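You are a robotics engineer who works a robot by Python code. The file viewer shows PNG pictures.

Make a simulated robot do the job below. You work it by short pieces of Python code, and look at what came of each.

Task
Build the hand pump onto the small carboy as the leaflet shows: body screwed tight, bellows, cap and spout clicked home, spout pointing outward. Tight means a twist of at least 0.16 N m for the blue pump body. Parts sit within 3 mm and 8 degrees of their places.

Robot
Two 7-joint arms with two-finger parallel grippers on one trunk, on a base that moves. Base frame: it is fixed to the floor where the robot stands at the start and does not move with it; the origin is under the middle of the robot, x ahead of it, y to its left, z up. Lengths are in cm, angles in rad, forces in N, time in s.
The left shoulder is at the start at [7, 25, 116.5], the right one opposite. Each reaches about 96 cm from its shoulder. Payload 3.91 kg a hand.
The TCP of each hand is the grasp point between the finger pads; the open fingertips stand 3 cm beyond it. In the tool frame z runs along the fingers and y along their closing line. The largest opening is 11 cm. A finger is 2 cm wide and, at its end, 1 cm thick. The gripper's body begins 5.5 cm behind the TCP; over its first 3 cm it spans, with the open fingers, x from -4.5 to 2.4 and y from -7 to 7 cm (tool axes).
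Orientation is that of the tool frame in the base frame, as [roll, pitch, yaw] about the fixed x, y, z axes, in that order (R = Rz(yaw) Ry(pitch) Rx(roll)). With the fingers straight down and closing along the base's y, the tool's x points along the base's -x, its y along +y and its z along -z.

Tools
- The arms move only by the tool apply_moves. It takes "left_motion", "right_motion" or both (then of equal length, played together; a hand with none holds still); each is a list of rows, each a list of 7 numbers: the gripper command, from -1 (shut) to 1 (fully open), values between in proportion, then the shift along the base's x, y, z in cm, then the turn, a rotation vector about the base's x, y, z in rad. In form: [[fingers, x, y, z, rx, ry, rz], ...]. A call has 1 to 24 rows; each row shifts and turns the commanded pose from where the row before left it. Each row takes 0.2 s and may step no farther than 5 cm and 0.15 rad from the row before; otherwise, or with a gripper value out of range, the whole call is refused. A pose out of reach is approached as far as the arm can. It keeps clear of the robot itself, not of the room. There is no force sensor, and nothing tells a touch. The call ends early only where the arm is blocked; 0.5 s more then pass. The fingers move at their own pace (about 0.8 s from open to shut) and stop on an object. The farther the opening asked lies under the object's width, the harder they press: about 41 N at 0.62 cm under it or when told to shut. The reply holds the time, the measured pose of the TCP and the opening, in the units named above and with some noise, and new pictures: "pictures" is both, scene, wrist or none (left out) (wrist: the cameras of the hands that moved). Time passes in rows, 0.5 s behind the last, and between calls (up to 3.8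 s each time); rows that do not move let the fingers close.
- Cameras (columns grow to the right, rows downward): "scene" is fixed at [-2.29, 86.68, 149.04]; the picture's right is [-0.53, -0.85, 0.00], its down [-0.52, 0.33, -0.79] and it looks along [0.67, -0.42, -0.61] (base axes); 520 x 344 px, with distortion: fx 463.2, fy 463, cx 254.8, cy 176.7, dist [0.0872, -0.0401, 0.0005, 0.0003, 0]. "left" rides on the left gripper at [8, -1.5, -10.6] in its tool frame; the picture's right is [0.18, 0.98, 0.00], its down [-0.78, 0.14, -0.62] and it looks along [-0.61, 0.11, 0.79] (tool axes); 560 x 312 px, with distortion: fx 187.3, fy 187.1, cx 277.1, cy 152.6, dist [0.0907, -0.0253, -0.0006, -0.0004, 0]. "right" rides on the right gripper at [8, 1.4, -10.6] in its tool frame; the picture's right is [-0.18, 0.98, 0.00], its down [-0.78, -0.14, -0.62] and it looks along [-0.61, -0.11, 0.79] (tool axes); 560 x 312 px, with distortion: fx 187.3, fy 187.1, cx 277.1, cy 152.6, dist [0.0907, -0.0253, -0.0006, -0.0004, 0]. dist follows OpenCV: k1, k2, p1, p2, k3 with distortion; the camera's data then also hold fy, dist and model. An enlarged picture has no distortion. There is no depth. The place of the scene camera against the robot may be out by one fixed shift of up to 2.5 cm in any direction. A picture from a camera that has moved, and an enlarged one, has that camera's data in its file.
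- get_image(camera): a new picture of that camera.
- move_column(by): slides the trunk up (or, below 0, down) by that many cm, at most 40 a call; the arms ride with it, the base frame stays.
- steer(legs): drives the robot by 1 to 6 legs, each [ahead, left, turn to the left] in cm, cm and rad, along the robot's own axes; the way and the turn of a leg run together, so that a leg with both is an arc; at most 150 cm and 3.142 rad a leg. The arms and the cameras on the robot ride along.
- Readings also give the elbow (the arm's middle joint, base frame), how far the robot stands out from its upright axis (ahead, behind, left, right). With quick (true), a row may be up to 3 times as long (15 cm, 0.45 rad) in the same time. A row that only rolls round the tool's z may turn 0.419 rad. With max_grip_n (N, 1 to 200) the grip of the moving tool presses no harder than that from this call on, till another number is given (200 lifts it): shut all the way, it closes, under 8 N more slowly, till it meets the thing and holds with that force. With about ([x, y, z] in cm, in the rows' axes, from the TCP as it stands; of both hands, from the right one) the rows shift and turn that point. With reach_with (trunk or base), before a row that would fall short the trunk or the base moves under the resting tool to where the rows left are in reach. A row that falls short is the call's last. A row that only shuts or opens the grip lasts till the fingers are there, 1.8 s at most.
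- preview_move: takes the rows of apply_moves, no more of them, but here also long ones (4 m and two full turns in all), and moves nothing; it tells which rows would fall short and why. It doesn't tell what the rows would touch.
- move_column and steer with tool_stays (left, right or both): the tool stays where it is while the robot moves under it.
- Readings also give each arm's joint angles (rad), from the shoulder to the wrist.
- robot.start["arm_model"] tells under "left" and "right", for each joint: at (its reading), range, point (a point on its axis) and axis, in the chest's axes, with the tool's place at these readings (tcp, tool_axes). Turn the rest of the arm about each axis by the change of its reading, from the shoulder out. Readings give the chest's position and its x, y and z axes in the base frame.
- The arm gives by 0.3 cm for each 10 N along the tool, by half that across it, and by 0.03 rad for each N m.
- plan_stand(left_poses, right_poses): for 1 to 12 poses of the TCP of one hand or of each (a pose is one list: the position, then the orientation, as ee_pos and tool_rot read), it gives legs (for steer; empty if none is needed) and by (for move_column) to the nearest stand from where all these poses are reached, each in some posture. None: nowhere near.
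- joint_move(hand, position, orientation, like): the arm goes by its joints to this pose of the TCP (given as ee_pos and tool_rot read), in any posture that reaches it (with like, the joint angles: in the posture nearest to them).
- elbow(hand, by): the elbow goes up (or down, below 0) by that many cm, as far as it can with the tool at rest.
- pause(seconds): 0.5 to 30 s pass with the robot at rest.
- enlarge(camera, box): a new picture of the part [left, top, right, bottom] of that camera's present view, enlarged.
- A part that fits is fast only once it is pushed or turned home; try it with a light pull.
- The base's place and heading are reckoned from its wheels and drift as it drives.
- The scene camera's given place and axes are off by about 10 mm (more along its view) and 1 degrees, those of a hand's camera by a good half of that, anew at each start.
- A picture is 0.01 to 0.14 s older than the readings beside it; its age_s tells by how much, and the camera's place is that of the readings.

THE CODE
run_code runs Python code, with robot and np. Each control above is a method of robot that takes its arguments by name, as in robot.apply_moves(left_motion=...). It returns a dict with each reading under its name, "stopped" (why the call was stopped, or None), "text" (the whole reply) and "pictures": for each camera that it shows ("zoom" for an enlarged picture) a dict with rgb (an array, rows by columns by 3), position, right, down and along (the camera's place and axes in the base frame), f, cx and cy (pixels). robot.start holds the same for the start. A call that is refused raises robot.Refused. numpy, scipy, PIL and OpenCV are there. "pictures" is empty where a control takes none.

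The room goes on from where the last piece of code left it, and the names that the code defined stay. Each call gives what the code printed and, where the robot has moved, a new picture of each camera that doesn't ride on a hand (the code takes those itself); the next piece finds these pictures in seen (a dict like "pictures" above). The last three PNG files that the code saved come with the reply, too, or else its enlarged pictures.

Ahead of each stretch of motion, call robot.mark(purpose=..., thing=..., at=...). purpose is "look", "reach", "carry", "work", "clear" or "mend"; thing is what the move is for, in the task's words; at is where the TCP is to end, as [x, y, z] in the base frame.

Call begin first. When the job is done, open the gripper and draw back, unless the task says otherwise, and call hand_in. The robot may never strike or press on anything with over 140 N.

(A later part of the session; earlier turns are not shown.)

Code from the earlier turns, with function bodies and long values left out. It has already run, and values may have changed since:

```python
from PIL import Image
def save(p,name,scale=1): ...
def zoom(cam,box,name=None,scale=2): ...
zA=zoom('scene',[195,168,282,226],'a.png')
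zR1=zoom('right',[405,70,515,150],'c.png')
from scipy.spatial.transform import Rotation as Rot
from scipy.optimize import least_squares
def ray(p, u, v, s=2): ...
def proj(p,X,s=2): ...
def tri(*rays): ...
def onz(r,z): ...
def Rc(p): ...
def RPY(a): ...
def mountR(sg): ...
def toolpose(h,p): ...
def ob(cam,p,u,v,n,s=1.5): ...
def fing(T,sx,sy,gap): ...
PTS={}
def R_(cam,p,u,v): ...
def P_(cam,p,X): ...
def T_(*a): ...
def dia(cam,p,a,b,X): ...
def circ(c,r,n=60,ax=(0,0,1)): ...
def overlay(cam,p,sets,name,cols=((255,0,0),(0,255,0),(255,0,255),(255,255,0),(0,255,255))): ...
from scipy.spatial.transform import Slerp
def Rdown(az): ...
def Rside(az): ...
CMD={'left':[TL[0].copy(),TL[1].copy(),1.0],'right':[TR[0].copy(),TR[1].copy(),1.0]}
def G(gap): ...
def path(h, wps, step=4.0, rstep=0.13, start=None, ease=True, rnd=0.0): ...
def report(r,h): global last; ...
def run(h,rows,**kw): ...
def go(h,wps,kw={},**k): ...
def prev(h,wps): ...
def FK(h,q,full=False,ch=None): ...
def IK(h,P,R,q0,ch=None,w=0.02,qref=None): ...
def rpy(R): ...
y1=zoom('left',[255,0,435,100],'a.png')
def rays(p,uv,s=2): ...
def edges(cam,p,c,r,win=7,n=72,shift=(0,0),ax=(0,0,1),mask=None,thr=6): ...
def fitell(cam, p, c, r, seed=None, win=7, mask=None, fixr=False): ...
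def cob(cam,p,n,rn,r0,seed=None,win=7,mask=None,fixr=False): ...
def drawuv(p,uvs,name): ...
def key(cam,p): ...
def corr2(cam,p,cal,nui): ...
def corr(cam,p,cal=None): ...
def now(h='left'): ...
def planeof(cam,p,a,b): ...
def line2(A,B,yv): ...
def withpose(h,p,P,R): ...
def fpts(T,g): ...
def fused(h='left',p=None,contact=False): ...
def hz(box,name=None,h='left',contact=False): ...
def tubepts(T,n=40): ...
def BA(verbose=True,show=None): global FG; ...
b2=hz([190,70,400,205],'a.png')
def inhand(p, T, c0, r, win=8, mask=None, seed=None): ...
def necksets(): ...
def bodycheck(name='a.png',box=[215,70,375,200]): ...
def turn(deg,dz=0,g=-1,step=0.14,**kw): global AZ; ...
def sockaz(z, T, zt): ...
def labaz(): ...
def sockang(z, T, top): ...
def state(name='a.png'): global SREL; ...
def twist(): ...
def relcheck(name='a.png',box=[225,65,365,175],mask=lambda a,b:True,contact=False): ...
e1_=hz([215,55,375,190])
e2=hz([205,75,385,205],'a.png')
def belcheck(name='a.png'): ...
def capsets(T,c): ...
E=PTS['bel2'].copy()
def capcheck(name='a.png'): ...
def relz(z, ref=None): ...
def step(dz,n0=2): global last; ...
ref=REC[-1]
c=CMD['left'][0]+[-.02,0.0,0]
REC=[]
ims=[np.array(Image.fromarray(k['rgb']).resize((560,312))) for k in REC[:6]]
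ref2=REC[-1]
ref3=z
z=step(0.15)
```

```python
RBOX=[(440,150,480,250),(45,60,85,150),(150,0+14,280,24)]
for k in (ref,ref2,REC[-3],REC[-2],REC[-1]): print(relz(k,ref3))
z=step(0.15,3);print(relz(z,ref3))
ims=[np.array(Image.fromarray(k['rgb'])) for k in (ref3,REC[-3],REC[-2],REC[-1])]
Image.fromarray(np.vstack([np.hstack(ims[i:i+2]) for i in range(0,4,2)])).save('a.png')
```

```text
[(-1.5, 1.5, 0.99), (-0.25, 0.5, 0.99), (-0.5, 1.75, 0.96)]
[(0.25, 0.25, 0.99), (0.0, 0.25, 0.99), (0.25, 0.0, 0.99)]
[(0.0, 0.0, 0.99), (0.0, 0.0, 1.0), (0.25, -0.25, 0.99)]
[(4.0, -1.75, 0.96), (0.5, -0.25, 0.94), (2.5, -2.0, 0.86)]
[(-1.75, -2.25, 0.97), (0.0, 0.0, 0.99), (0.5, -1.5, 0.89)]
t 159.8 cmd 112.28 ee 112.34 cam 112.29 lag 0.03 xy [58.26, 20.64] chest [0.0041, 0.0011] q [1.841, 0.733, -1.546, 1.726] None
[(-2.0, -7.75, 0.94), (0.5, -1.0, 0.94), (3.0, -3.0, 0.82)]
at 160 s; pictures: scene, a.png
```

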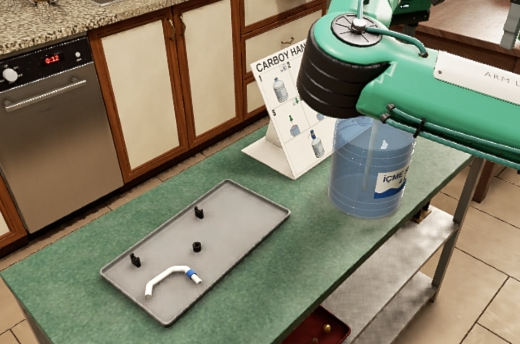

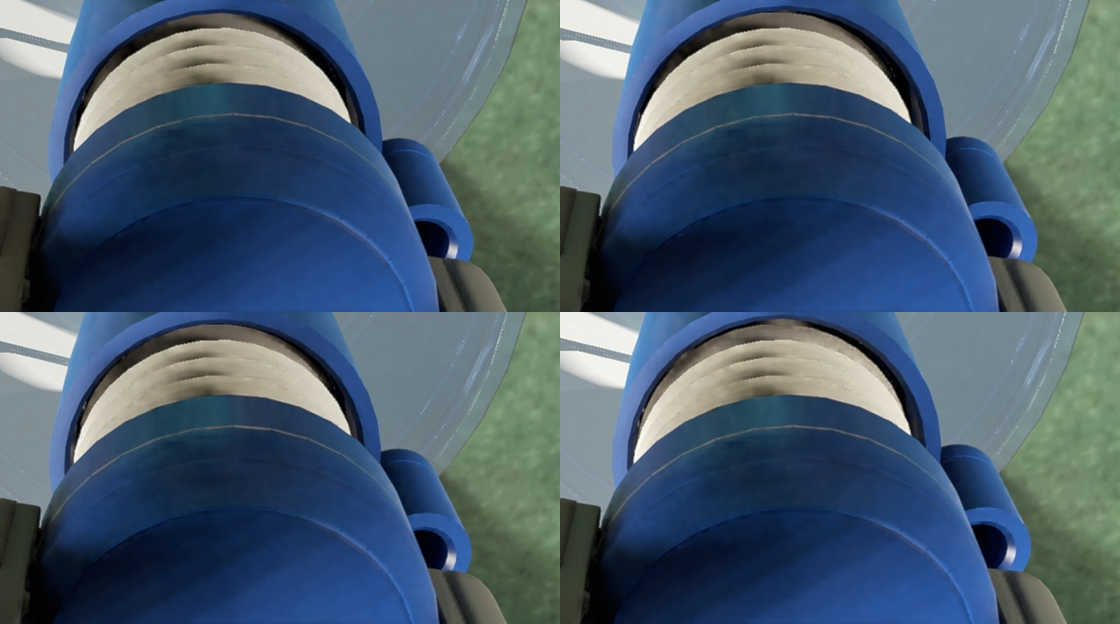

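```python
robot.mark(purpose='mend',thing='bellows',at=[58.1,20.66,111.95])
c=CMD['left'][0].copy()
go('left',[([c[0],c[1],115.6],None,None)],step=1.2)
go('left',[([c[0],c[1],113.6],None,None),([c[0],c[1],111.95],None,None)],step=0.6)
z=step(0.0,1)
robot.mark(purpose='reach',thing='blue cap',at=[58.1,20.66,114.1])
g=G(6.4)
run('left',[[g,0,0,0,0,0,0],[g,0,0,1.0,0,0,0],[g,0,0,1.3,0,0,0],[G(5),-.06,.03,0.6,0,0,0],[G(1.0),0,0,0,0,0,0]])
z=hz([230,55,370,175]);T=fused()
CT=np.array([E[0],E[1],111.05])
overlay('left',z,[circ(CT,2.4),circ(CT-[0,0,2.4],2.78),circ(PTS['btop2'],2.95),circ(PTS['sock2'],.95)],'a.png');print(T[1].T@(CT-T[0]))
```

```text
t 161.3 stop None left pos [ 58.25  20.54 115.63] err [0.007 0.034 0.03 ] roterr [-0.     0.005 -0.002] gap 5.4 q [1.88, 0.719, -1.517, 1.688, 1.838, -1.796, 0.742] elb [37.0, 49.78, 126.04]
   campose err [-0.02   0.094 -0.069] [-0.001  0.004 -0.003]
t 163.2 stop None left pos [ 58.25  20.64 111.98] err [0.007 0.134 0.03 ] roterr [ 0.001  0.002 -0.002] gap 5.4 q [1.836, 0.738, -1.546, 1.731, 1.798, -1.738, 0.752] elb [36.77, 50.23, 124.45]
   campose err [0.024 0.097 0.067] [ 0.001  0.002 -0.001]
t 163.6 cmd 111.95 ee 111.98 cam 112.02 lag 0.05 xy [58.23, 20.61] chest [0.0039, 0.001] q [1.836, 0.737, -1.546, 1.731] None
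t 165.7 stop None left pos [ 58.07  20.6  114.8 ] err [-0.113  0.064 -0.05 ] roterr [ 0.003 -0.001 -0.002] gap 1.01 q [1.868, 0.724, -1.522, 1.703, 1.824, -1.784, 0.747] elb [37.27, 49.79, 125.6]
   campose err [ 0.051  0.136 -0.056] [ 0.003  0.002 -0.004]
[0.111 0.087 3.762]
at 166 s; pictures: scene, a.png
```

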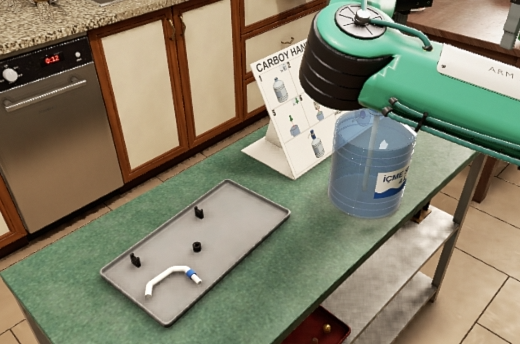

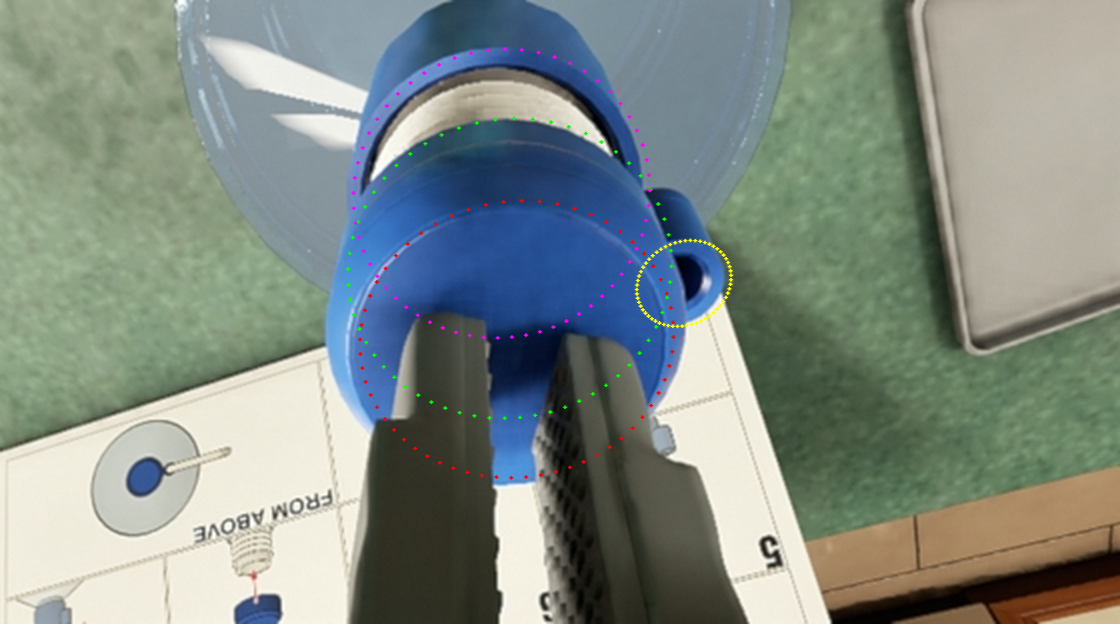

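```python
robot.mark(purpose='work',thing='bellows',at=[58.05,20.6,114.0])
def step(dz,n0=2,dxy=(0,0),box=[255,65,348,125]):
    g=CMD['left'][2]
    r=robot.apply_moves(left_motion=[[g,dxy[0],dxy[1],dz,0,0,0]]+[[g,0,0,0,0,0,0]]*n0,pictures='wrist');CMD['left'][0]=CMD['left'][0]+[dxy[0],dxy[1],dz]
    global last;last=r
    T=toolpose('left',r['pictures']['left']);z=hz(box,contact=True);REC.append(z)
    print('t',r['t'],'cmd %.2f ee %.2f cam %.2f lag %.2f'%(CMD['left'][0][2],r['left_ee_pos'][2],T[0][2],(r['left_ee_pos'][2]+T[0][2])/2-CMD['left'][0][2]),'xy',r['left_ee_pos'][:2],'chest',r['chest axes'][2][:2],'rot',Rot.from_matrix(T[1]@CMD['left'][1].T).as_rotvec(),r['stopped']);return z
REC=[]
step(-0.6,0,(-.04,-.04));z0=step(-0.45)
RBOX=[(420,150,465,250),(150,18,300,34),(130,160,330,200)]
for dz in (-.6,-.5,-.3,-.3):
    z=step(dz);m=relz(z,z0);print(m)
    if last['stopped']: break
ims=[np.array(Image.fromarray(k['rgb'])) for k in REC[:6]]
while len(ims)<6: ims.append(ims[-1]*0)
Image.fromarray(np.vstack([np.hstack(ims[i:i+2]) for i in range(0,6,2)])).save('a.png')
```

```text
t 166.4 cmd 114.25 ee 114.26 cam 114.24 lag 0.00 xy [58.03, 20.67] chest [0.0039, 0.001] rot [ 0.004  0.    -0.002] None
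t 167.1 cmd 113.80 ee 114.03 cam 114.16 lag 0.30 xy [58.02, 20.54] chest [0.0036, 0.0007] rot [ 0.001 -0.003 -0.002] None
t 167.8 cmd 113.20 ee 114.03 cam 114.04 lag 0.83 xy [58.0, 20.55] chest [0.0026, 0.0004] rot [ 0.001 -0.006 -0.002] None
[(0.5, -0.75, 0.99), (0.75, -0.5, 1.0), (0.0, 0.25, 0.99)]
t 168.5 cmd 112.70 ee 114.02 cam 114.03 lag 1.33 xy [58.0, 20.53] chest [0.0015, 0.0004] rot [ 0.001 -0.007 -0.002] None
[(0.5, -1.25, 0.99), (0.5, -0.75, 1.0), (-0.25, 0.25, 0.98)]
t 169.2 cmd 112.40 ee 114.02 cam 114.26 lag 1.74 xy [57.98, 20.54] chest [0.0014, 0.0003] rot [ 0.002 -0.01  -0.002] None
[(0.5, -1.5, 0.98), (0.75, -0.75, 1.0), (0.0, 0.25, 0.98)]
t 169.9 cmd 112.10 ee 114.02 cam 114.26 lag 2.04 xy [57.97, 20.53] chest [0.001, 0.0001] rot [ 0.001 -0.011 -0.002] None
[(0.75, -1.75, 0.97), (0.75, -0.75, 1.0), (0.0, 0.5, 0.98)]
at 170 s; pictures: scene, a.png
```

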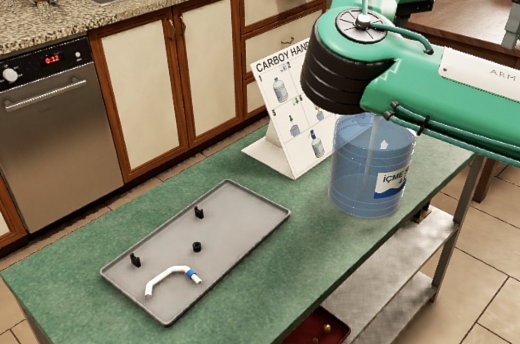

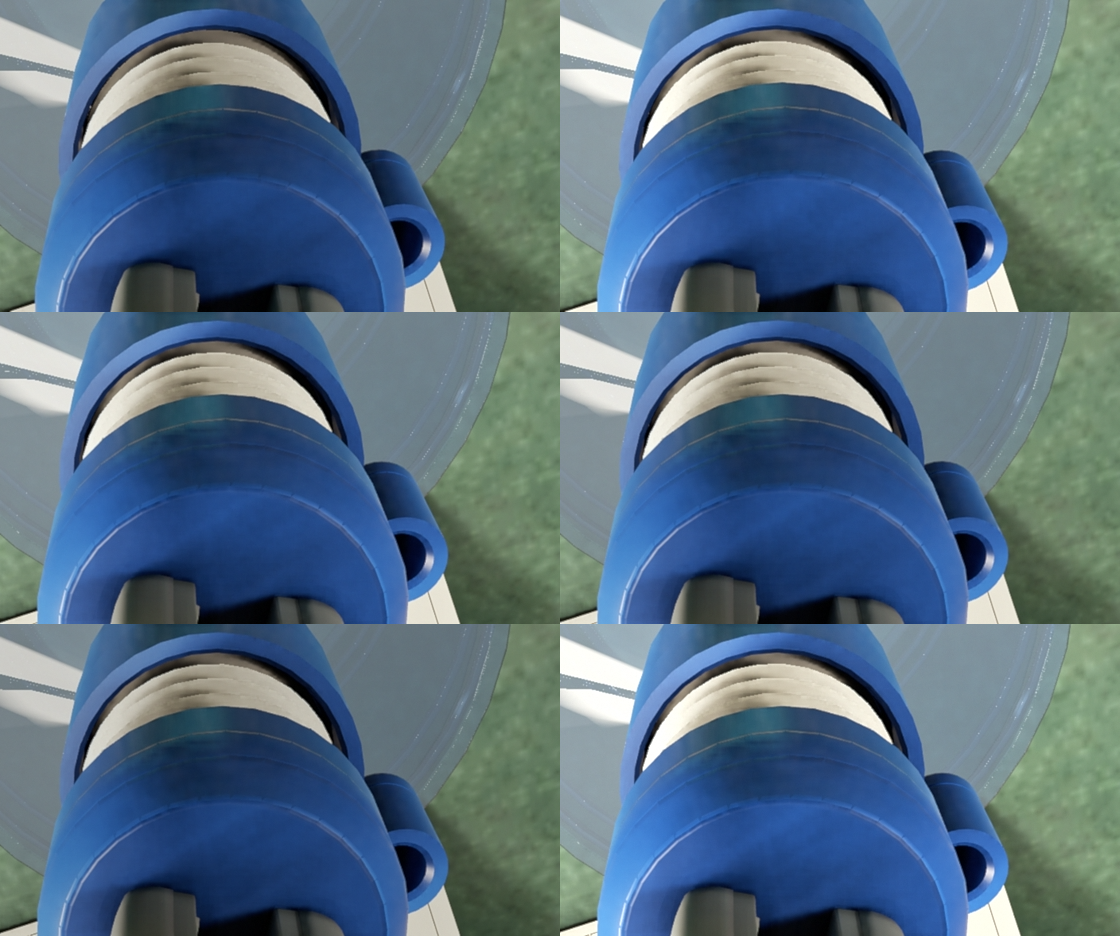

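```python
g=CMD['left'][2]
robot.mark(purpose='reach',thing='blue cap',at=[58.1,20.66,112.0])
run('left',[[g,0,0,0.7,0,0,0],[g,0,0,0.8,0,0,0],[g,0,0,0.7,0,0,0],[g,0.04,0.0,0.4,0,0,0],[G(6.6),0,0,0,0,0,0]])
z=hz([240,60,350,175]);T=fused()
cb,_,uv=fitell('left',z,PTS['btop2'],2.95,win=9,fixr=True,mask=lambda a,b:b<190)
cc,_,uv2=fitell('left',z,CT-[0,0,2.4],2.78,win=9,fixr=True,mask=lambda a,b:b<250)
ct,_,uv3=fitell('left',z,CT-[0,0,.55],2.78,win=9,fixr=True,mask=lambda a,b:b>330)
print(cb,cc,ct,len(uv),len(uv2),len(uv3),'tool',T[1].T@(cb-T[0]),T[1].T@(cc-T[0]));drawuv(z,[uv,uv2,uv3],'a.png')
```

```text
t 171.6 stop None left pos [ 58.11  20.63 114.65] err [-0.073  0.134 -0.05 ] roterr [-0.001  0.007 -0.002] gap 6.62 q [1.876, 0.724, -1.531, 1.698, 1.834, -1.782, 0.745] elb [36.84, 49.98, 125.73]
   campose err [0.155 0.201 0.06 ] [-0.001  0.005 -0.003]
[ 58.025  20.612 105.212] [ 58.013  20.592 108.65 ] [ 58.093  20.606 110.5  ] 34 28 20 tool [ 0.09  -0.013  9.473] [ 0.116 -0.044  6.035]
at 172 s; pictures: scene, a.png
```

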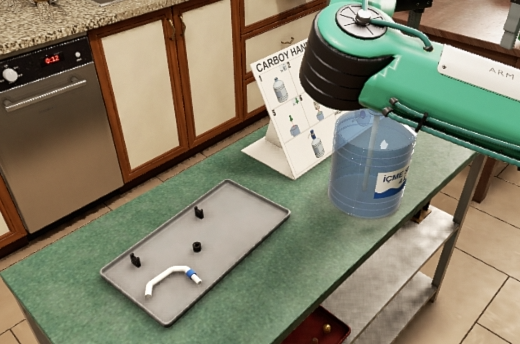

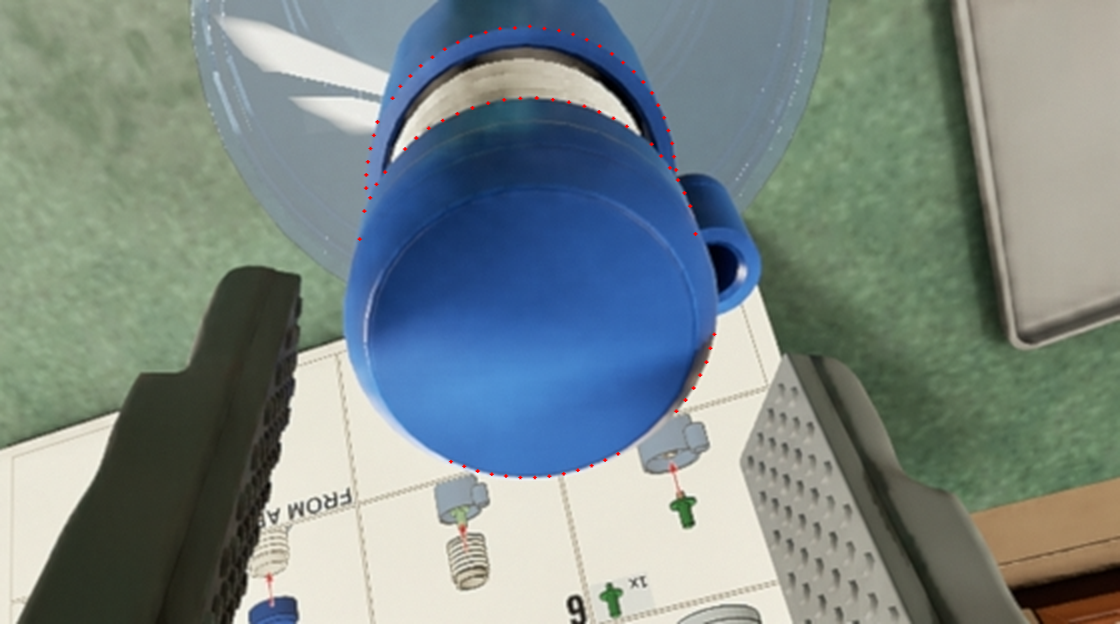

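```python
c=CMD['left'][0]+[-.04,-.02,0]
go('left',[([c[0],c[1],112.0],None,G(6.1))],step=1.0)
run('left',[[-1,0,0,0,0,0,0]],max_grip_n=3)
REC=[];bx=[235,70,375,190]
z0=step(0,1,box=bx)
robot.mark(purpose='work',thing='blue cap',at=[58.1,20.66,112.5])
step(0.25,0,box=bx);z1=step(0.25,3,box=bx);print(last['left_finger_gap'])
Image.fromarray(np.hstack([z0['rgb'][:,130:430],z1['rgb'][:,130:430]])).resize((1200,624),Image.LANCZOS).save('a.png')
```

```text
t 173.2 stop None left pos [ 58.13  20.76 111.89] err [-0.013  0.284 -0.11 ] roterr [ 0.001  0.005 -0.001] gap 6.13 q [1.834, 0.737, -1.541, 1.731, 1.799, -1.744, 0.752] elb [36.86, 50.45, 124.53]
   campose err [ 0.111  0.265 -0.114] [ 0.     0.005 -0.003]
t 174.7 stop None left pos [ 58.16  20.66 111.85] err [ 0.017  0.184 -0.15 ] roterr [ 0.002 -0.002  0.   ] gap 5.48 q [1.834, 0.738, -1.541, 1.737, 1.792, -1.74, 0.757] elb [36.76, 50.41, 124.71]
   campose err [ 0.055  0.178 -0.034] [ 0.003 -0.003 -0.003]
t 175.2 cmd 112.00 ee 111.85 cam 111.96 lag -0.09 xy [58.17, 20.66] chest [0.0041, 0.0011] rot [ 0.003 -0.003 -0.003] None
t 175.7 cmd 112.25 ee 112.06 cam 112.14 lag -0.15 xy [58.07, 20.65] chest [0.0041, 0.0012] rot [ 0.003 -0.003 -0.002] None
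t 176.6 cmd 112.50 ee 112.49 cam 112.37 lag -0.07 xy [58.05, 20.68] chest [0.0042, 0.0011] rot [ 0.    -0.003 -0.002] None
5.51
at 177 s; pictures: scene, a.png
```

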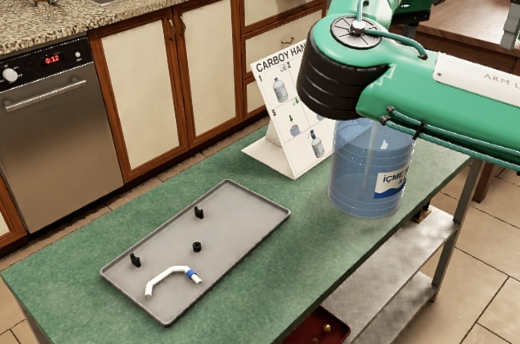

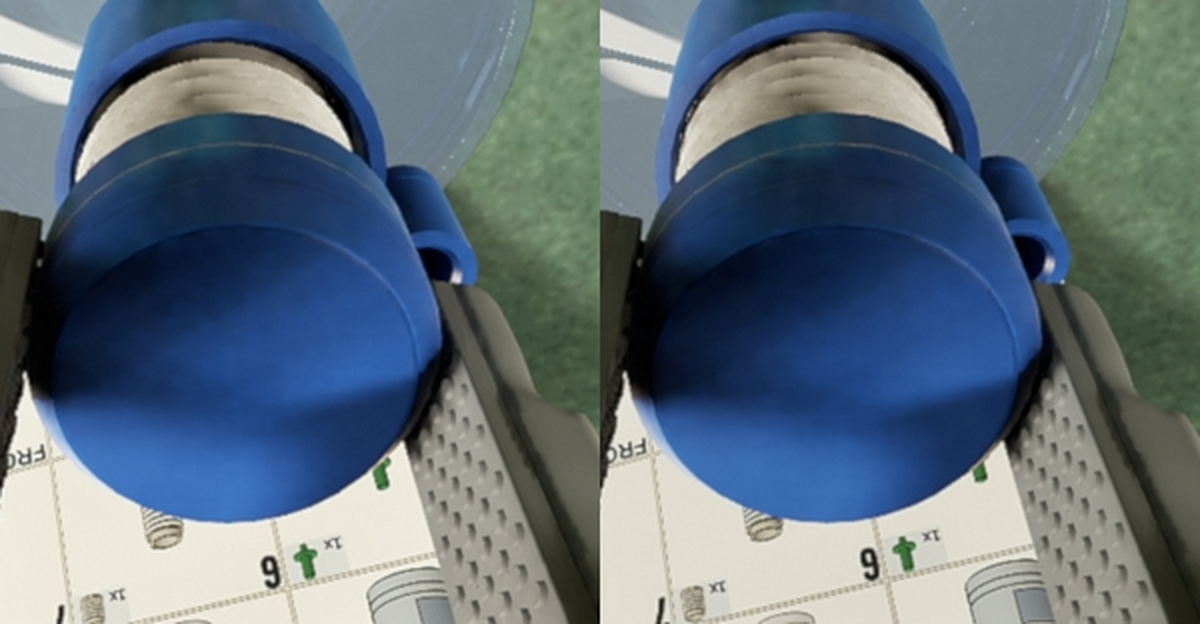

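```python
def fitcyl(views,c,z0,r0,win=5):
    # radius and height of a level circle on a known axis, from arcs in several pictures
    data=[]
    for cam,p,cx,mask in views:
        uv=edges(cam,p,[cx[0],cx[1],z0+cx[2]],r0,win,n=160,mask=mask);data.append((cam,p,cx,uv))
    def f(x):
        out=[]
        for cam,p,cx,uv in data:
            q=corr(cam,p);D=rays(q,uv);zz=x[0]+cx[2];X=q['position']+D*((zz-q['position'][2])/D[:,2])[:,None]
            out.append((np.linalg.norm(X[:,:2]-cx[:2],axis=1)-x[1])/0.02)
        return np.concatenate(out)
    s=least_squares(f,[z0,r0],loss='cauchy');return s.x,data
def axis(cam,p,c,r):
    c2,r2,uv=fitell(cam,p,c,r,win=8);return c2
# bellows on the tray: heights relative to its top
v=[('scene',zA,axis('scene',zA,PTS['beltop'],1.68),lambda a,b:b>385),('left',e2,axis('left',e2,[70.1,49.3,82.39],1.68),lambda a,b:b<120),('left',e1_,axis('left',e1_,[70.07,49.2,82.39],1.68),lambda a,b:b<115),('right',zR1,axis('right',zR1,PTS['beltop'],1.68),lambda a,b:a<345)]
x,dat=fitcyl(v,None,-5.93,2.45);print('bellows bottom',x);drawuv(zA,[dat[0][3]],'a.png')
bt=PTS['bodytop']
v=[('scene',zA,axis('scene',zA,bt,2.95),lambda a,b:b<405 and 675<a<915),('left',y1,axis('left',y1,bt,2.95),lambda a,b:a>900 or b>370),('right',zR1,axis('right',zR1,bt,2.95),lambda a,b:a+b>735)]
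x,dat=fitcyl(v,None,-1.6,2.5);print('body floor',x);drawuv(y1,[dat[1][3]],'b.png');drawuv(zA,[dat[0][3]],'c.png')
v=[('scene',zA,axis('scene',zA,bt,2.95),lambda a,b:b>600 and a>730),('left',b2,axis('left',b2,bt,2.95),lambda a,b:b<130),('left',y1,axis('left',y1,bt,2.95),lambda a,b:a<680 and b<310)]
x,dat=fitcyl(v,None,-4.5,2.93);print('body bottom',x)
print(PTS['beltop'],PTS['bodytop'],PTS['bodyhole'],PTS['bel2'],PTS['btop2'])
```

```text
bellows bottom [-5.935  2.439]
body floor [-1.589  2.564]
body bottom [-4.592  2.928]
[72.708 47.878 82.383] [64.864 45.185 80.981] [64.867 45.181 79.371] [ 58.045  20.722 109.627] [ 58.039  20.717 105.212]
at 177 s; pictures: a.png, b.png, c.png
```

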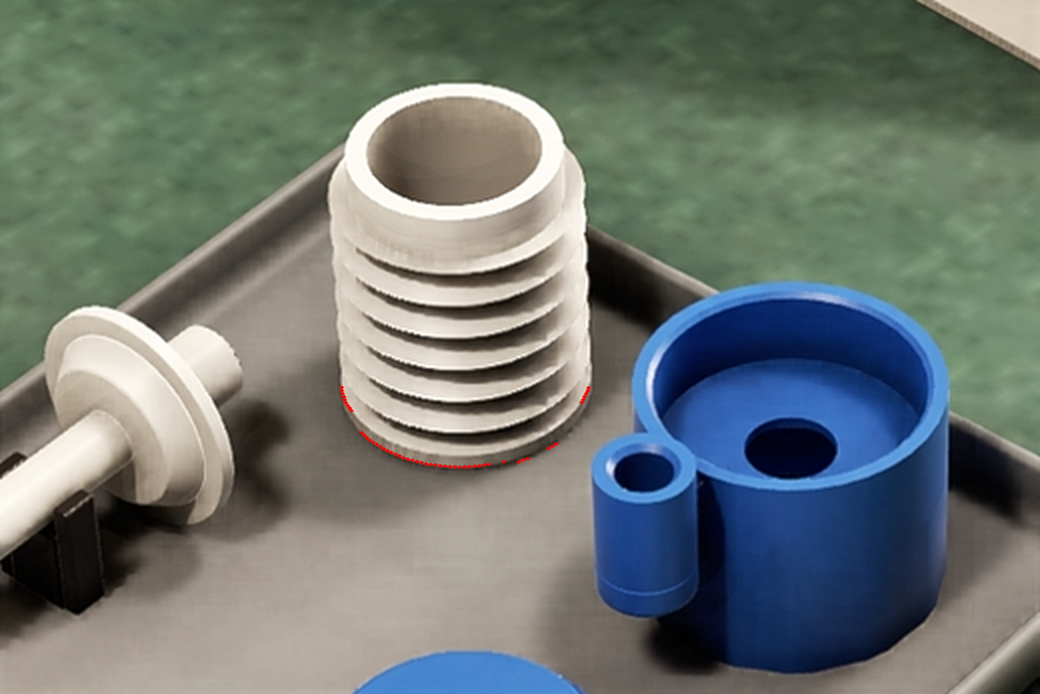

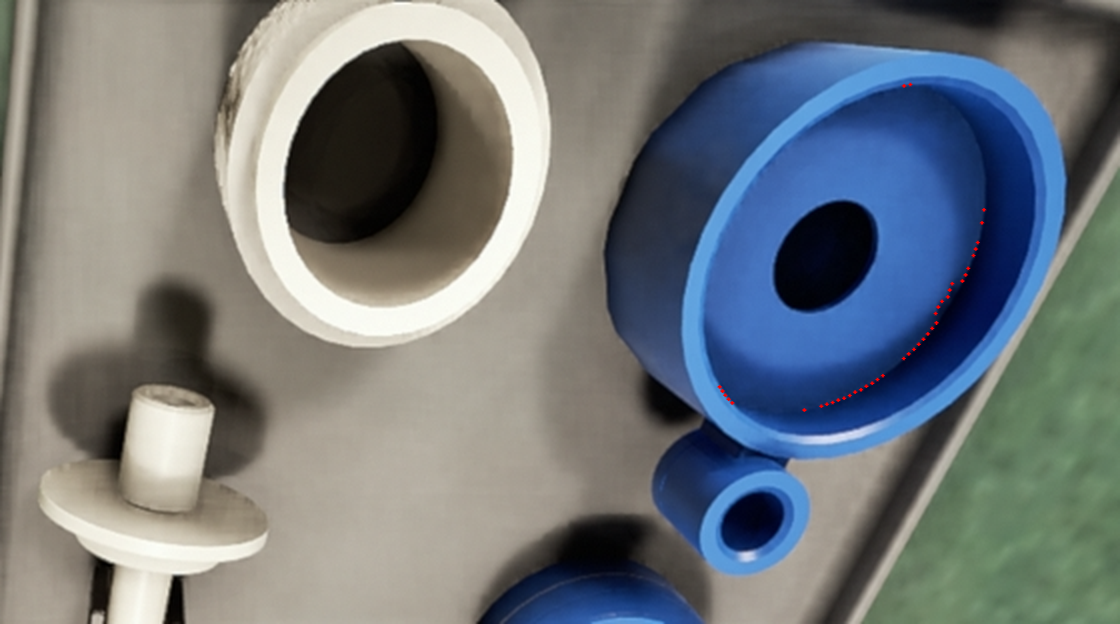

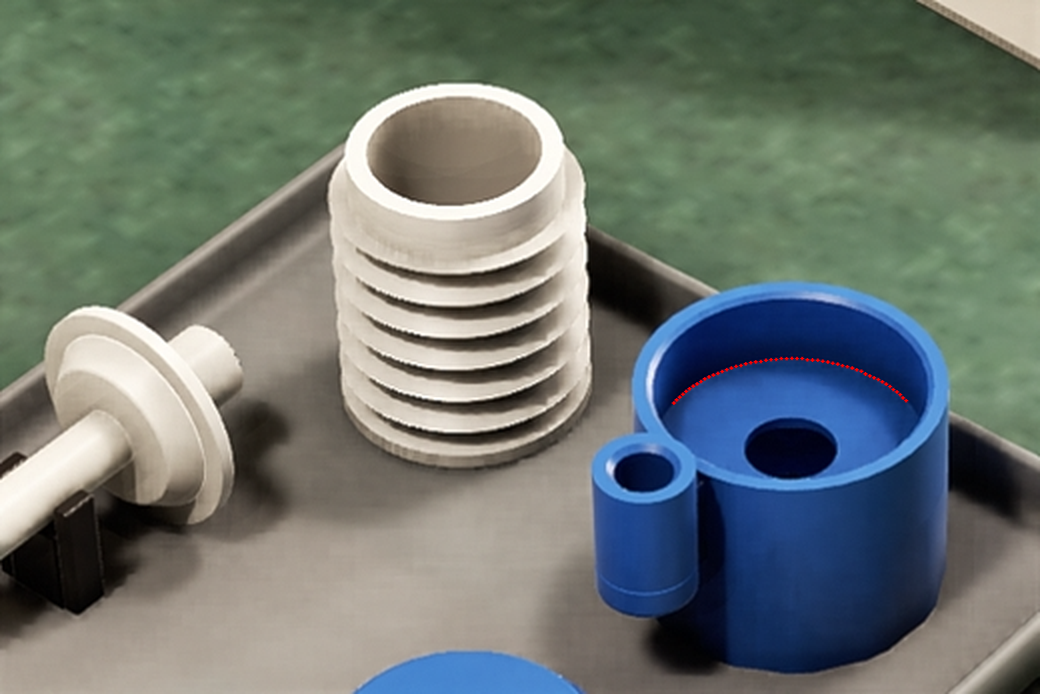

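```python
AX=np.array([58.04,20.70])
qr=np.array(last['right_joint angles']);print(last['right_ee_pos'],CMD['right'][0],qr)
for azr in (30,45,64):
    Rr=Rside(azr);Pg_r=np.array([*(AX-1.6*Rr[:2,2]),106.95]);Pp=Pg_r-7*Rr[:,2]
    sols=[]
    for k in range(10):
        q0=qr+np.random.randn(7)*.7*(k>0);q,e=IK('right',Pg_r,Rr,q0,qref=q0)
        if e<.05 and not any(np.abs(q-s).max()<.6 for s in sols): sols.append(q)
    print(azr)
    for q in sols[:5]: print('  ',q,FK('right',q,True)[2][3])
    mid=Slerp([0,1],Rot.from_matrix([CMD['right'][1],Rr]))(0.75).as_matrix()
    rows=path('right',[(Pp-4*Rr[:,2]+[0,0,3],mid,1),(Pp,Rr,G(7)),(Pg_r,Rr,G(7))],step=3.5,rstep=.14,rnd=1.0)
    print(len(rows),robot.preview_move(right_motion=rows[:24])['text'])
```

```text
[42.11, 4.4, 118.64] [ 42.16    4.462 118.658] [ 1.688  0.138 -1.1    1.827 -1.318  2.007 -1.368]
30
   [ 0.339 -0.371 -0.742  1.857  2.739  0.817  0.255] [20.731 -9.222 82.27 ]
24 right hand would fall short: row 17, 18, 19, 20, 21, 22 (row 17: joint 5 at its end (1 is at the shoulder); short by 0.4 cm and 0.052 rad; another posture of the arm reaches the last pose; with reach_with the robot looks for a place from which the rows are in reach)
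45
   [ 1.584  0.161 -1.839  1.876 -0.253 -0.961 -1.255] [ 46.902 -29.504 116.487]
   [ 0.879  0.101 -1.139  1.876 -0.128 -0.802 -2.235] [ 38.431 -27.214  91.613]
22 right hand would fall short: row 19, 20, 21, 22 (row 19: the arm would meet the robot's body; short by 1.2 cm and 0.122 rad; another posture of the arm reaches the last pose; with reach_with the robot looks for a place from which the rows are in reach)
64
   [ 0.437 -0.304 -0.488  1.807 -2.429  0.924 -0.528] [ 24.729 -12.118  82.89 ]
   [ 1.273  0.29  -1.488  1.807 -0.125 -0.384 -1.736] [ 44.34  -34.53  105.209]
   [ 1.642  0.245 -1.901  1.807 -0.602 -0.533 -0.903] [ 46.315 -32.881 118.606]
21 every row is in reach
at 177 s; pictures: scene
```

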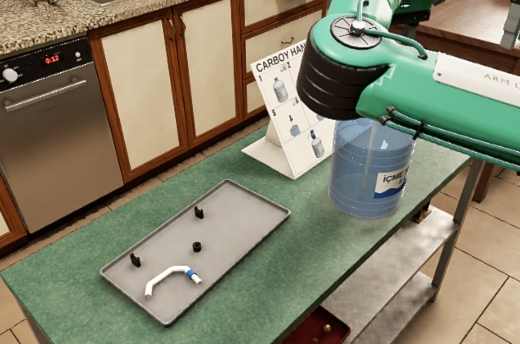

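```python
robot.mark(purpose='mend',thing='blue cap',at=[58.1,20.66,112.0])
run('left',[[-1,0,0,-0.3,0,0,0],[-1,0,0,-0.25,0,0,0]],max_grip_n=200)
Rr=Rside(64);Pg_r=np.array([*(AX-1.6*Rr[:2,2]),106.95]);Pp=Pg_r-6.5*Rr[:,2]
robot.mark(purpose='mend',thing='bellows',at=[float(x) for x in Pg_r])
mid=Slerp([0,1],Rot.from_matrix([CMD['right'][1],Rr]))(0.75).as_matrix()
rows=path('right',[(Pp-4.5*Rr[:,2]+[0,0,3],mid,G(8)),(Pp,Rr,G(7))],step=3.5,rstep=.14,rnd=1.0)
print(len(rows),robot.preview_move(right_motion=rows)['text'])
run('right',rows)
r1=hz([180,70,380,200],h='right');Tr=fused('right')
overlay('right',r1,[circ(PTS['btop2'],2.95),circ(CT-[0,0,2.4],2.78),circ([*AX,106.95],2.46)],'a.png');print(Tr[1].T@(np.array([*AX,106.95])-Tr[0]))
```

```text
t 177.2 stop None left pos [ 58.11  20.62 112.02] err [-0.033  0.144  0.07 ] roterr [ 0.002 -0.002  0.002] gap 5.39 q [1.834, 0.738, -1.538, 1.737, 1.794, -1.744, 0.757] elb [37.16, 50.42, 124.2]
   campose err [0.02  0.107 0.028] [ 0.002 -0.001 -0.004]
19 every row is in reach
t 182.6 stop None right pos [ 54.35  13.23 106.93] err [-0.139 -0.19  -0.02 ] roterr [-0.003  0.    -0.002] gap 7.0 q [0.712, 0.236, -0.876, 2.0, -2.487, 0.609, 0.148] elb [33.34, -32.78, 87.38]
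   campose err [-0.066 -0.124  0.134] [-0.004  0.     0.   ]
[0.012 0.019 8.255]
at 183 s; pictures: scene, a.png
```

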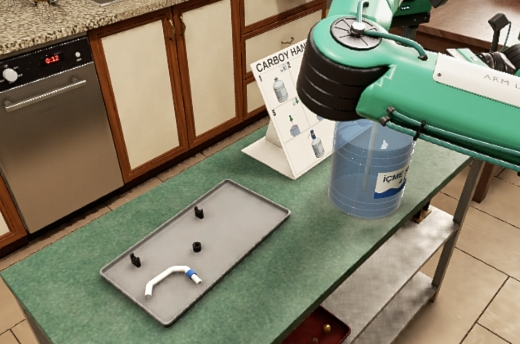

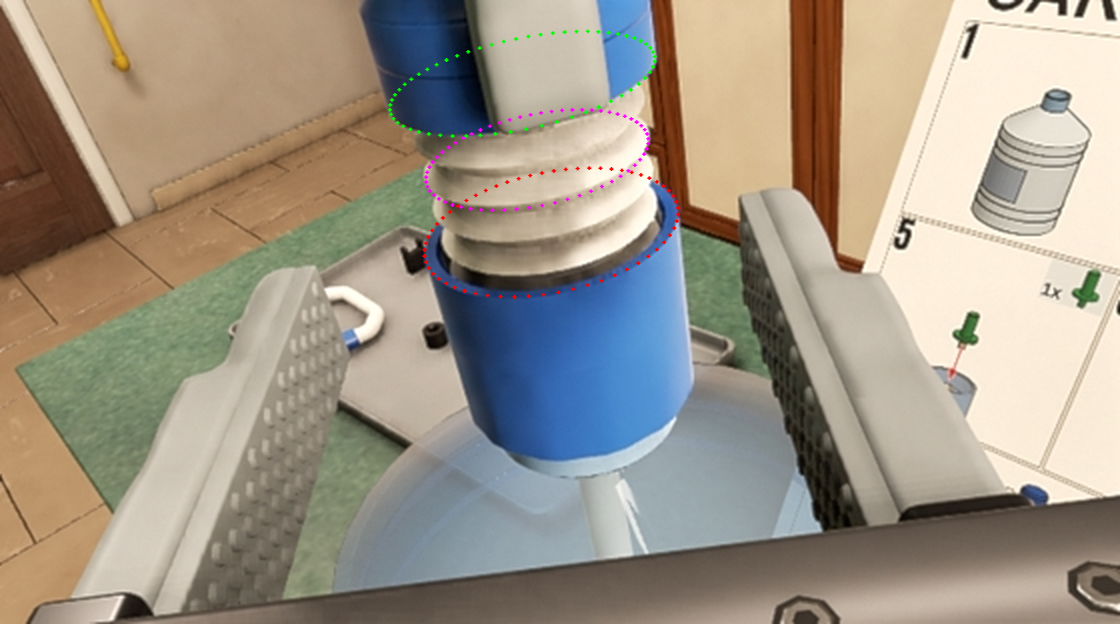

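```python
go('right',[(Pg_r+[.04,.06,0],Rr,G(6.0))],step=2.0)
r2=hz([190,70,370,200],h='right');Tr=fused('right');ct=Tr[1].T@(np.array([*AX,106.95])-Tr[0]);print(ct)
overlay('right',r2,[circ(PTS['btop2'],2.95),circ(CT-[0,0,2.4],2.78)],'a.png')
if abs(ct[1])<.2 and abs(ct[0])<.3: run('right',[[-1,0,0,0,0,0,0]],max_grip_n=200)
r3=hz([190,70,370,200],'b.png',h='right');print(last['left_ee_pos'],last['left_finger_gap'])
```

```text
t 184.4 stop None right pos [ 57.34  19.17 106.86] err [-0.039 -0.152 -0.09 ] roterr [-0.004  0.004  0.003] gap 5.98 q [0.77, 0.101, -0.913, 1.824, -2.513, 0.571, 0.127] elb [35.53, -27.13, 88.77]
   campose err [-0.2   -0.317  0.074] [-0.003  0.002 -0.001]
[ 0.042 -0.017  1.687]
t 185.3 stop None right pos [ 57.35  19.18 106.86] err [-0.029 -0.142 -0.09 ] roterr [-0.     0.001  0.001] gap 4.83 q [0.766, 0.098, -0.913, 1.822, -2.519, 0.571, 0.127] elb [35.5, -27.19, 88.68]
   campose err [-0.126 -0.192  0.108] [-0.     0.003 -0.   ]
[58.08, 20.62, 111.99] 5.39
at 185 s; pictures: scene, a.png, b.png
```

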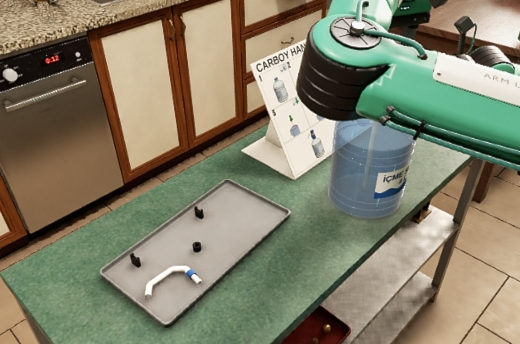

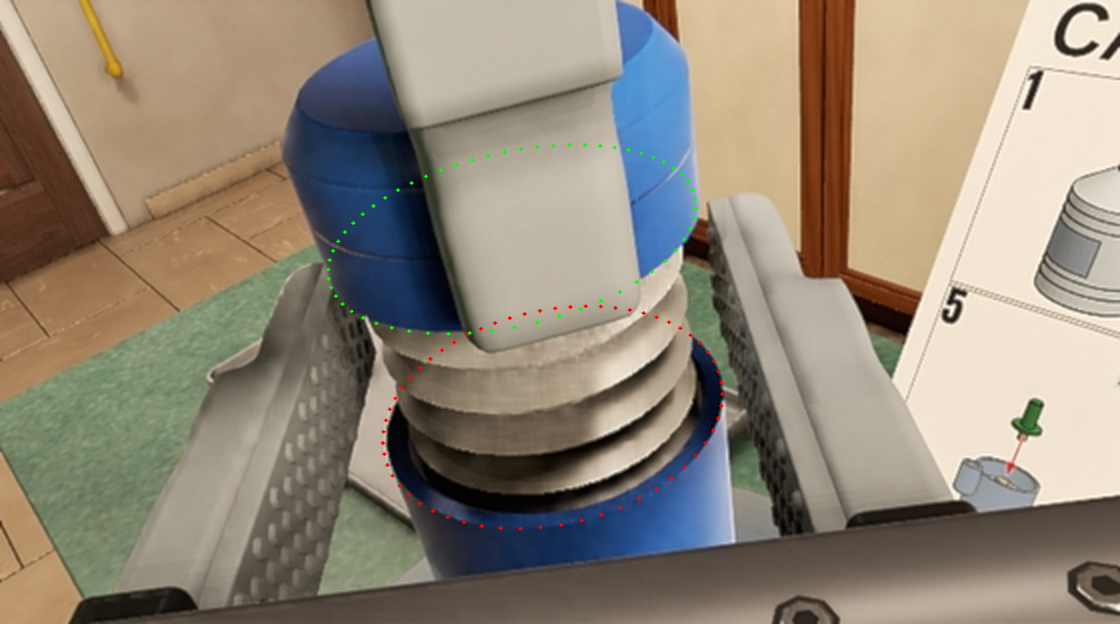

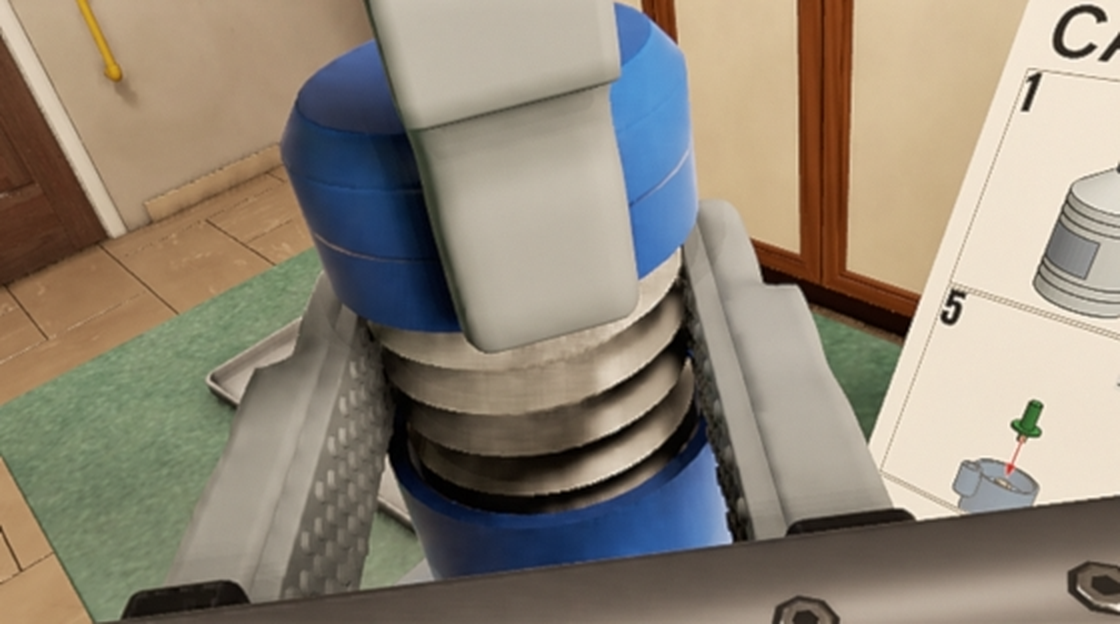

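```python
robot.mark(purpose='mend',thing='blue cap',at=[58.1,20.66,114.0])
d0=last['left_ee_pos'][2]-last['right_ee_pos'][2];REC=[]
def both(dl,dr=0,n0=1):
    gl,gr=CMD['left'][2],CMD['right'][2];kw={}
    if dl is not None: kw['left_motion']=[[gl,0,0,dl,0,0,0]]+[[gl,0,0,0,0,0,0]]*n0
    if dr: kw['right_motion']=[[gr,0,0,dr,0,0,0]]+[[gr,0,0,0,0,0,0]]*n0
    r=robot.apply_moves(**kw,pictures='none');global last;last=r
    if dl is not None: CMD['left'][0]=CMD['left'][0]+[0,0,dl]
    CMD['right'][0]=CMD['right'][0]+[0,0,dr]
    z=zoom('right',[205,70,355,190]);REC.append(z)
    print('t',r['t'],'L cmd %.2f ee %.2f | R cmd %.2f ee %.2f | sep %.2f'%(CMD['left'][0][2],r['left_ee_pos'][2],CMD['right'][0][2],r['right_ee_pos'][2],r['left_ee_pos'][2]-r['right_ee_pos'][2]-d0),r['left_finger_gap'],r['right_finger_gap'],r['stopped']);return r
def sheet(L,name='a.png'):
    ims=[k['rgb'] for k in L]
    if len(ims)%2: ims.append(ims[-1]*0)
    Image.fromarray(np.vstack([np.hstack(ims[i:i+2]) for i in range(0,len(ims),2)])).save(name)
for i in range(6):
    r=both(0.3)
    if r['stopped'] or r['left_ee_pos'][2]-r['right_ee_pos'][2]-d0>0.4: break
sheet(REC)
```

```text
t 185.8 L cmd 112.25 ee 112.04 | R cmd 106.95 ee 106.91 | sep 0.00 5.39 4.83 None
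t 186.3 L cmd 112.55 ee 112.39 | R cmd 106.95 ee 106.90 | sep 0.36 5.39 4.83 None
t 186.9 L cmd 112.85 ee 112.78 | R cmd 106.95 ee 106.90 | sep 0.75 5.39 4.83 None
at 187 s; pictures: scene, a.png
```

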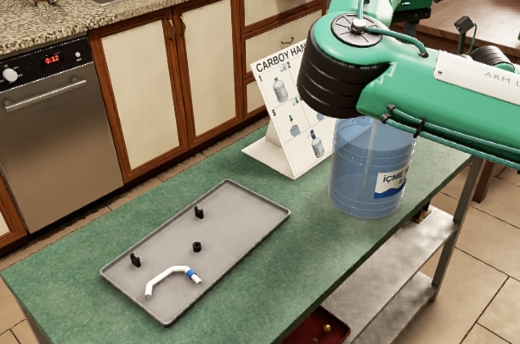

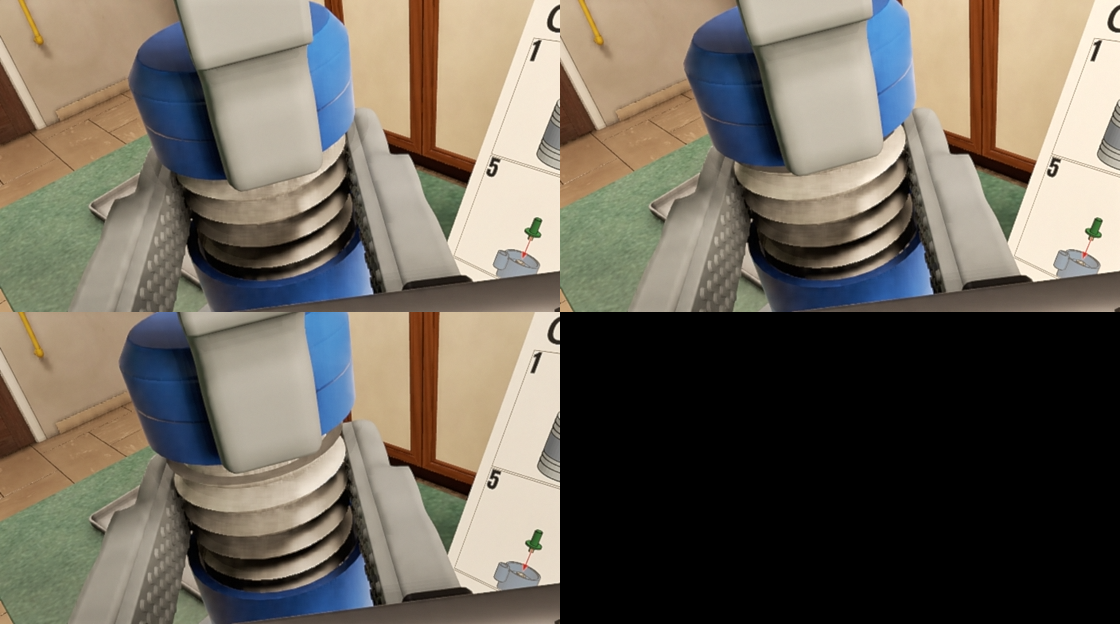

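```python
robot.mark(purpose='mend',thing='bellows',at=[float(Pg_r[0]),float(Pg_r[1]),110.4])
L=[.8,1.3,1.3,1.1,.7,.4];Rz=[0,.4,.9,1.0,.8,.4]
r=robot.apply_moves(left_motion=[[-1,0,0,a,0,0,0] for a in L],right_motion=[[-1,0,0,a,0,0,0] for a in Rz]+[],pictures='wrist')
CMD['left'][0]=CMD['left'][0]+[0,0,sum(L)];CMD['right'][0]=CMD['right'][0]+[0,0,sum(Rz)]
report(r,'left');report(r,'right')
r4=hz([190,70,370,205],h='right');Tr=fused('right')
bo=Tr[0]+Tr[1]@[-3.27,0,1.65]
overlay('right',r4,[circ(PTS['btop2'],2.95),circ(bo,2.44)],'a.png');print(bo)
l4=hz([225,45,365,150],'b.png')
```

```text
t 188.4 stop None left pos [ 58.13  20.66 118.3 ] err [-0.013  0.184 -0.15 ] roterr [ 0.    -0.001  0.   ] gap 5.39 q [1.916, 0.707, -1.501, 1.662, 1.862, -1.831, 0.738] elb [36.9, 49.58, 127.47]
   campose err [ 0.081  0.248 -0.023] [ 0.    -0.002 -0.003]
t 188.4 stop None right pos [ 57.32  19.18 110.58] err [-0.059 -0.142  0.13 ] roterr [-0.002  0.002 -0.001] gap 4.83 q [0.813, 0.073, -0.88, 1.841, -2.508, 0.642, 0.152] elb [37.31, -26.53, 89.97]
   campose err [-0.228 -0.184  0.199] [-0.001  0.002  0.   ]
[ 58.018  20.686 107.288]
at 188 s; pictures: scene, a.png, b.png
```

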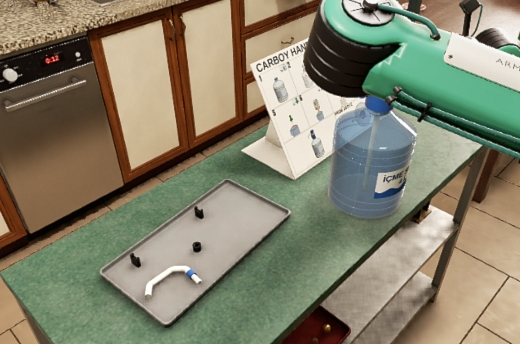

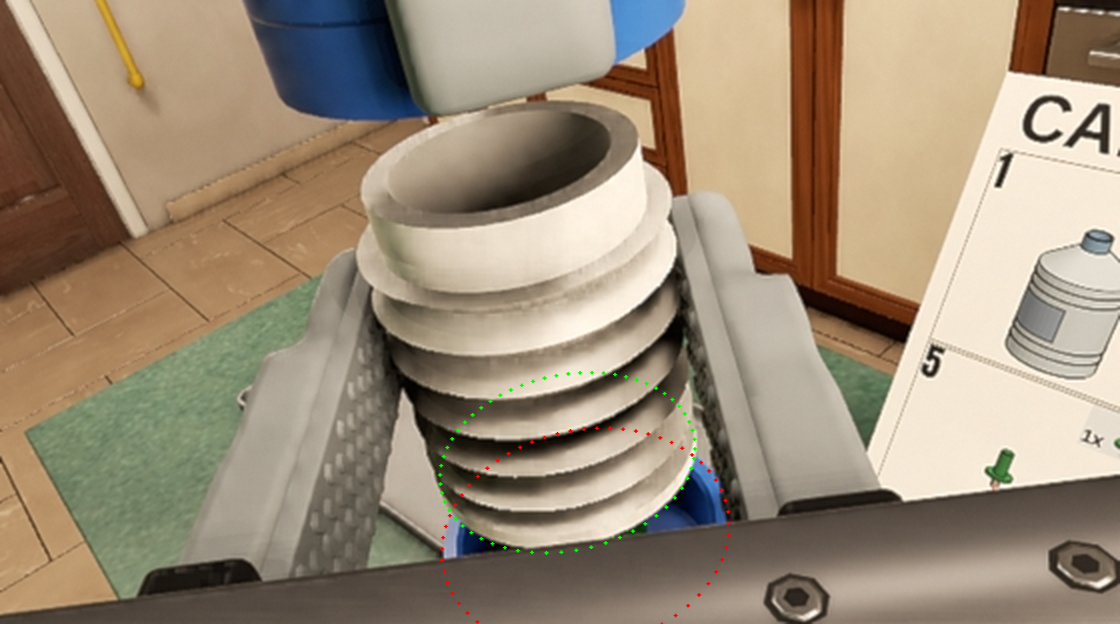

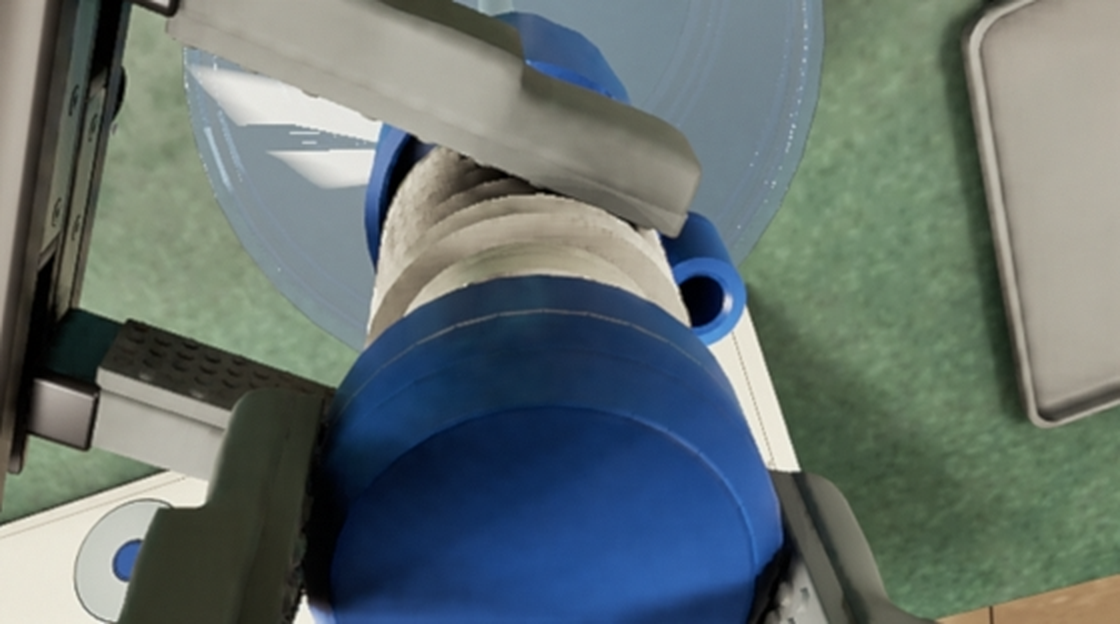

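```python
r=robot.get_image(camera='right');save(r['pictures']['right'],'a.png',2)
z=zoom('right',[205,70,355,230],'b.png')
r=robot.get_image(camera='scene');save(r['pictures']['scene'],'c.png',2)
```

```text
at 188 s; pictures: a.png, b.png, c.png
```

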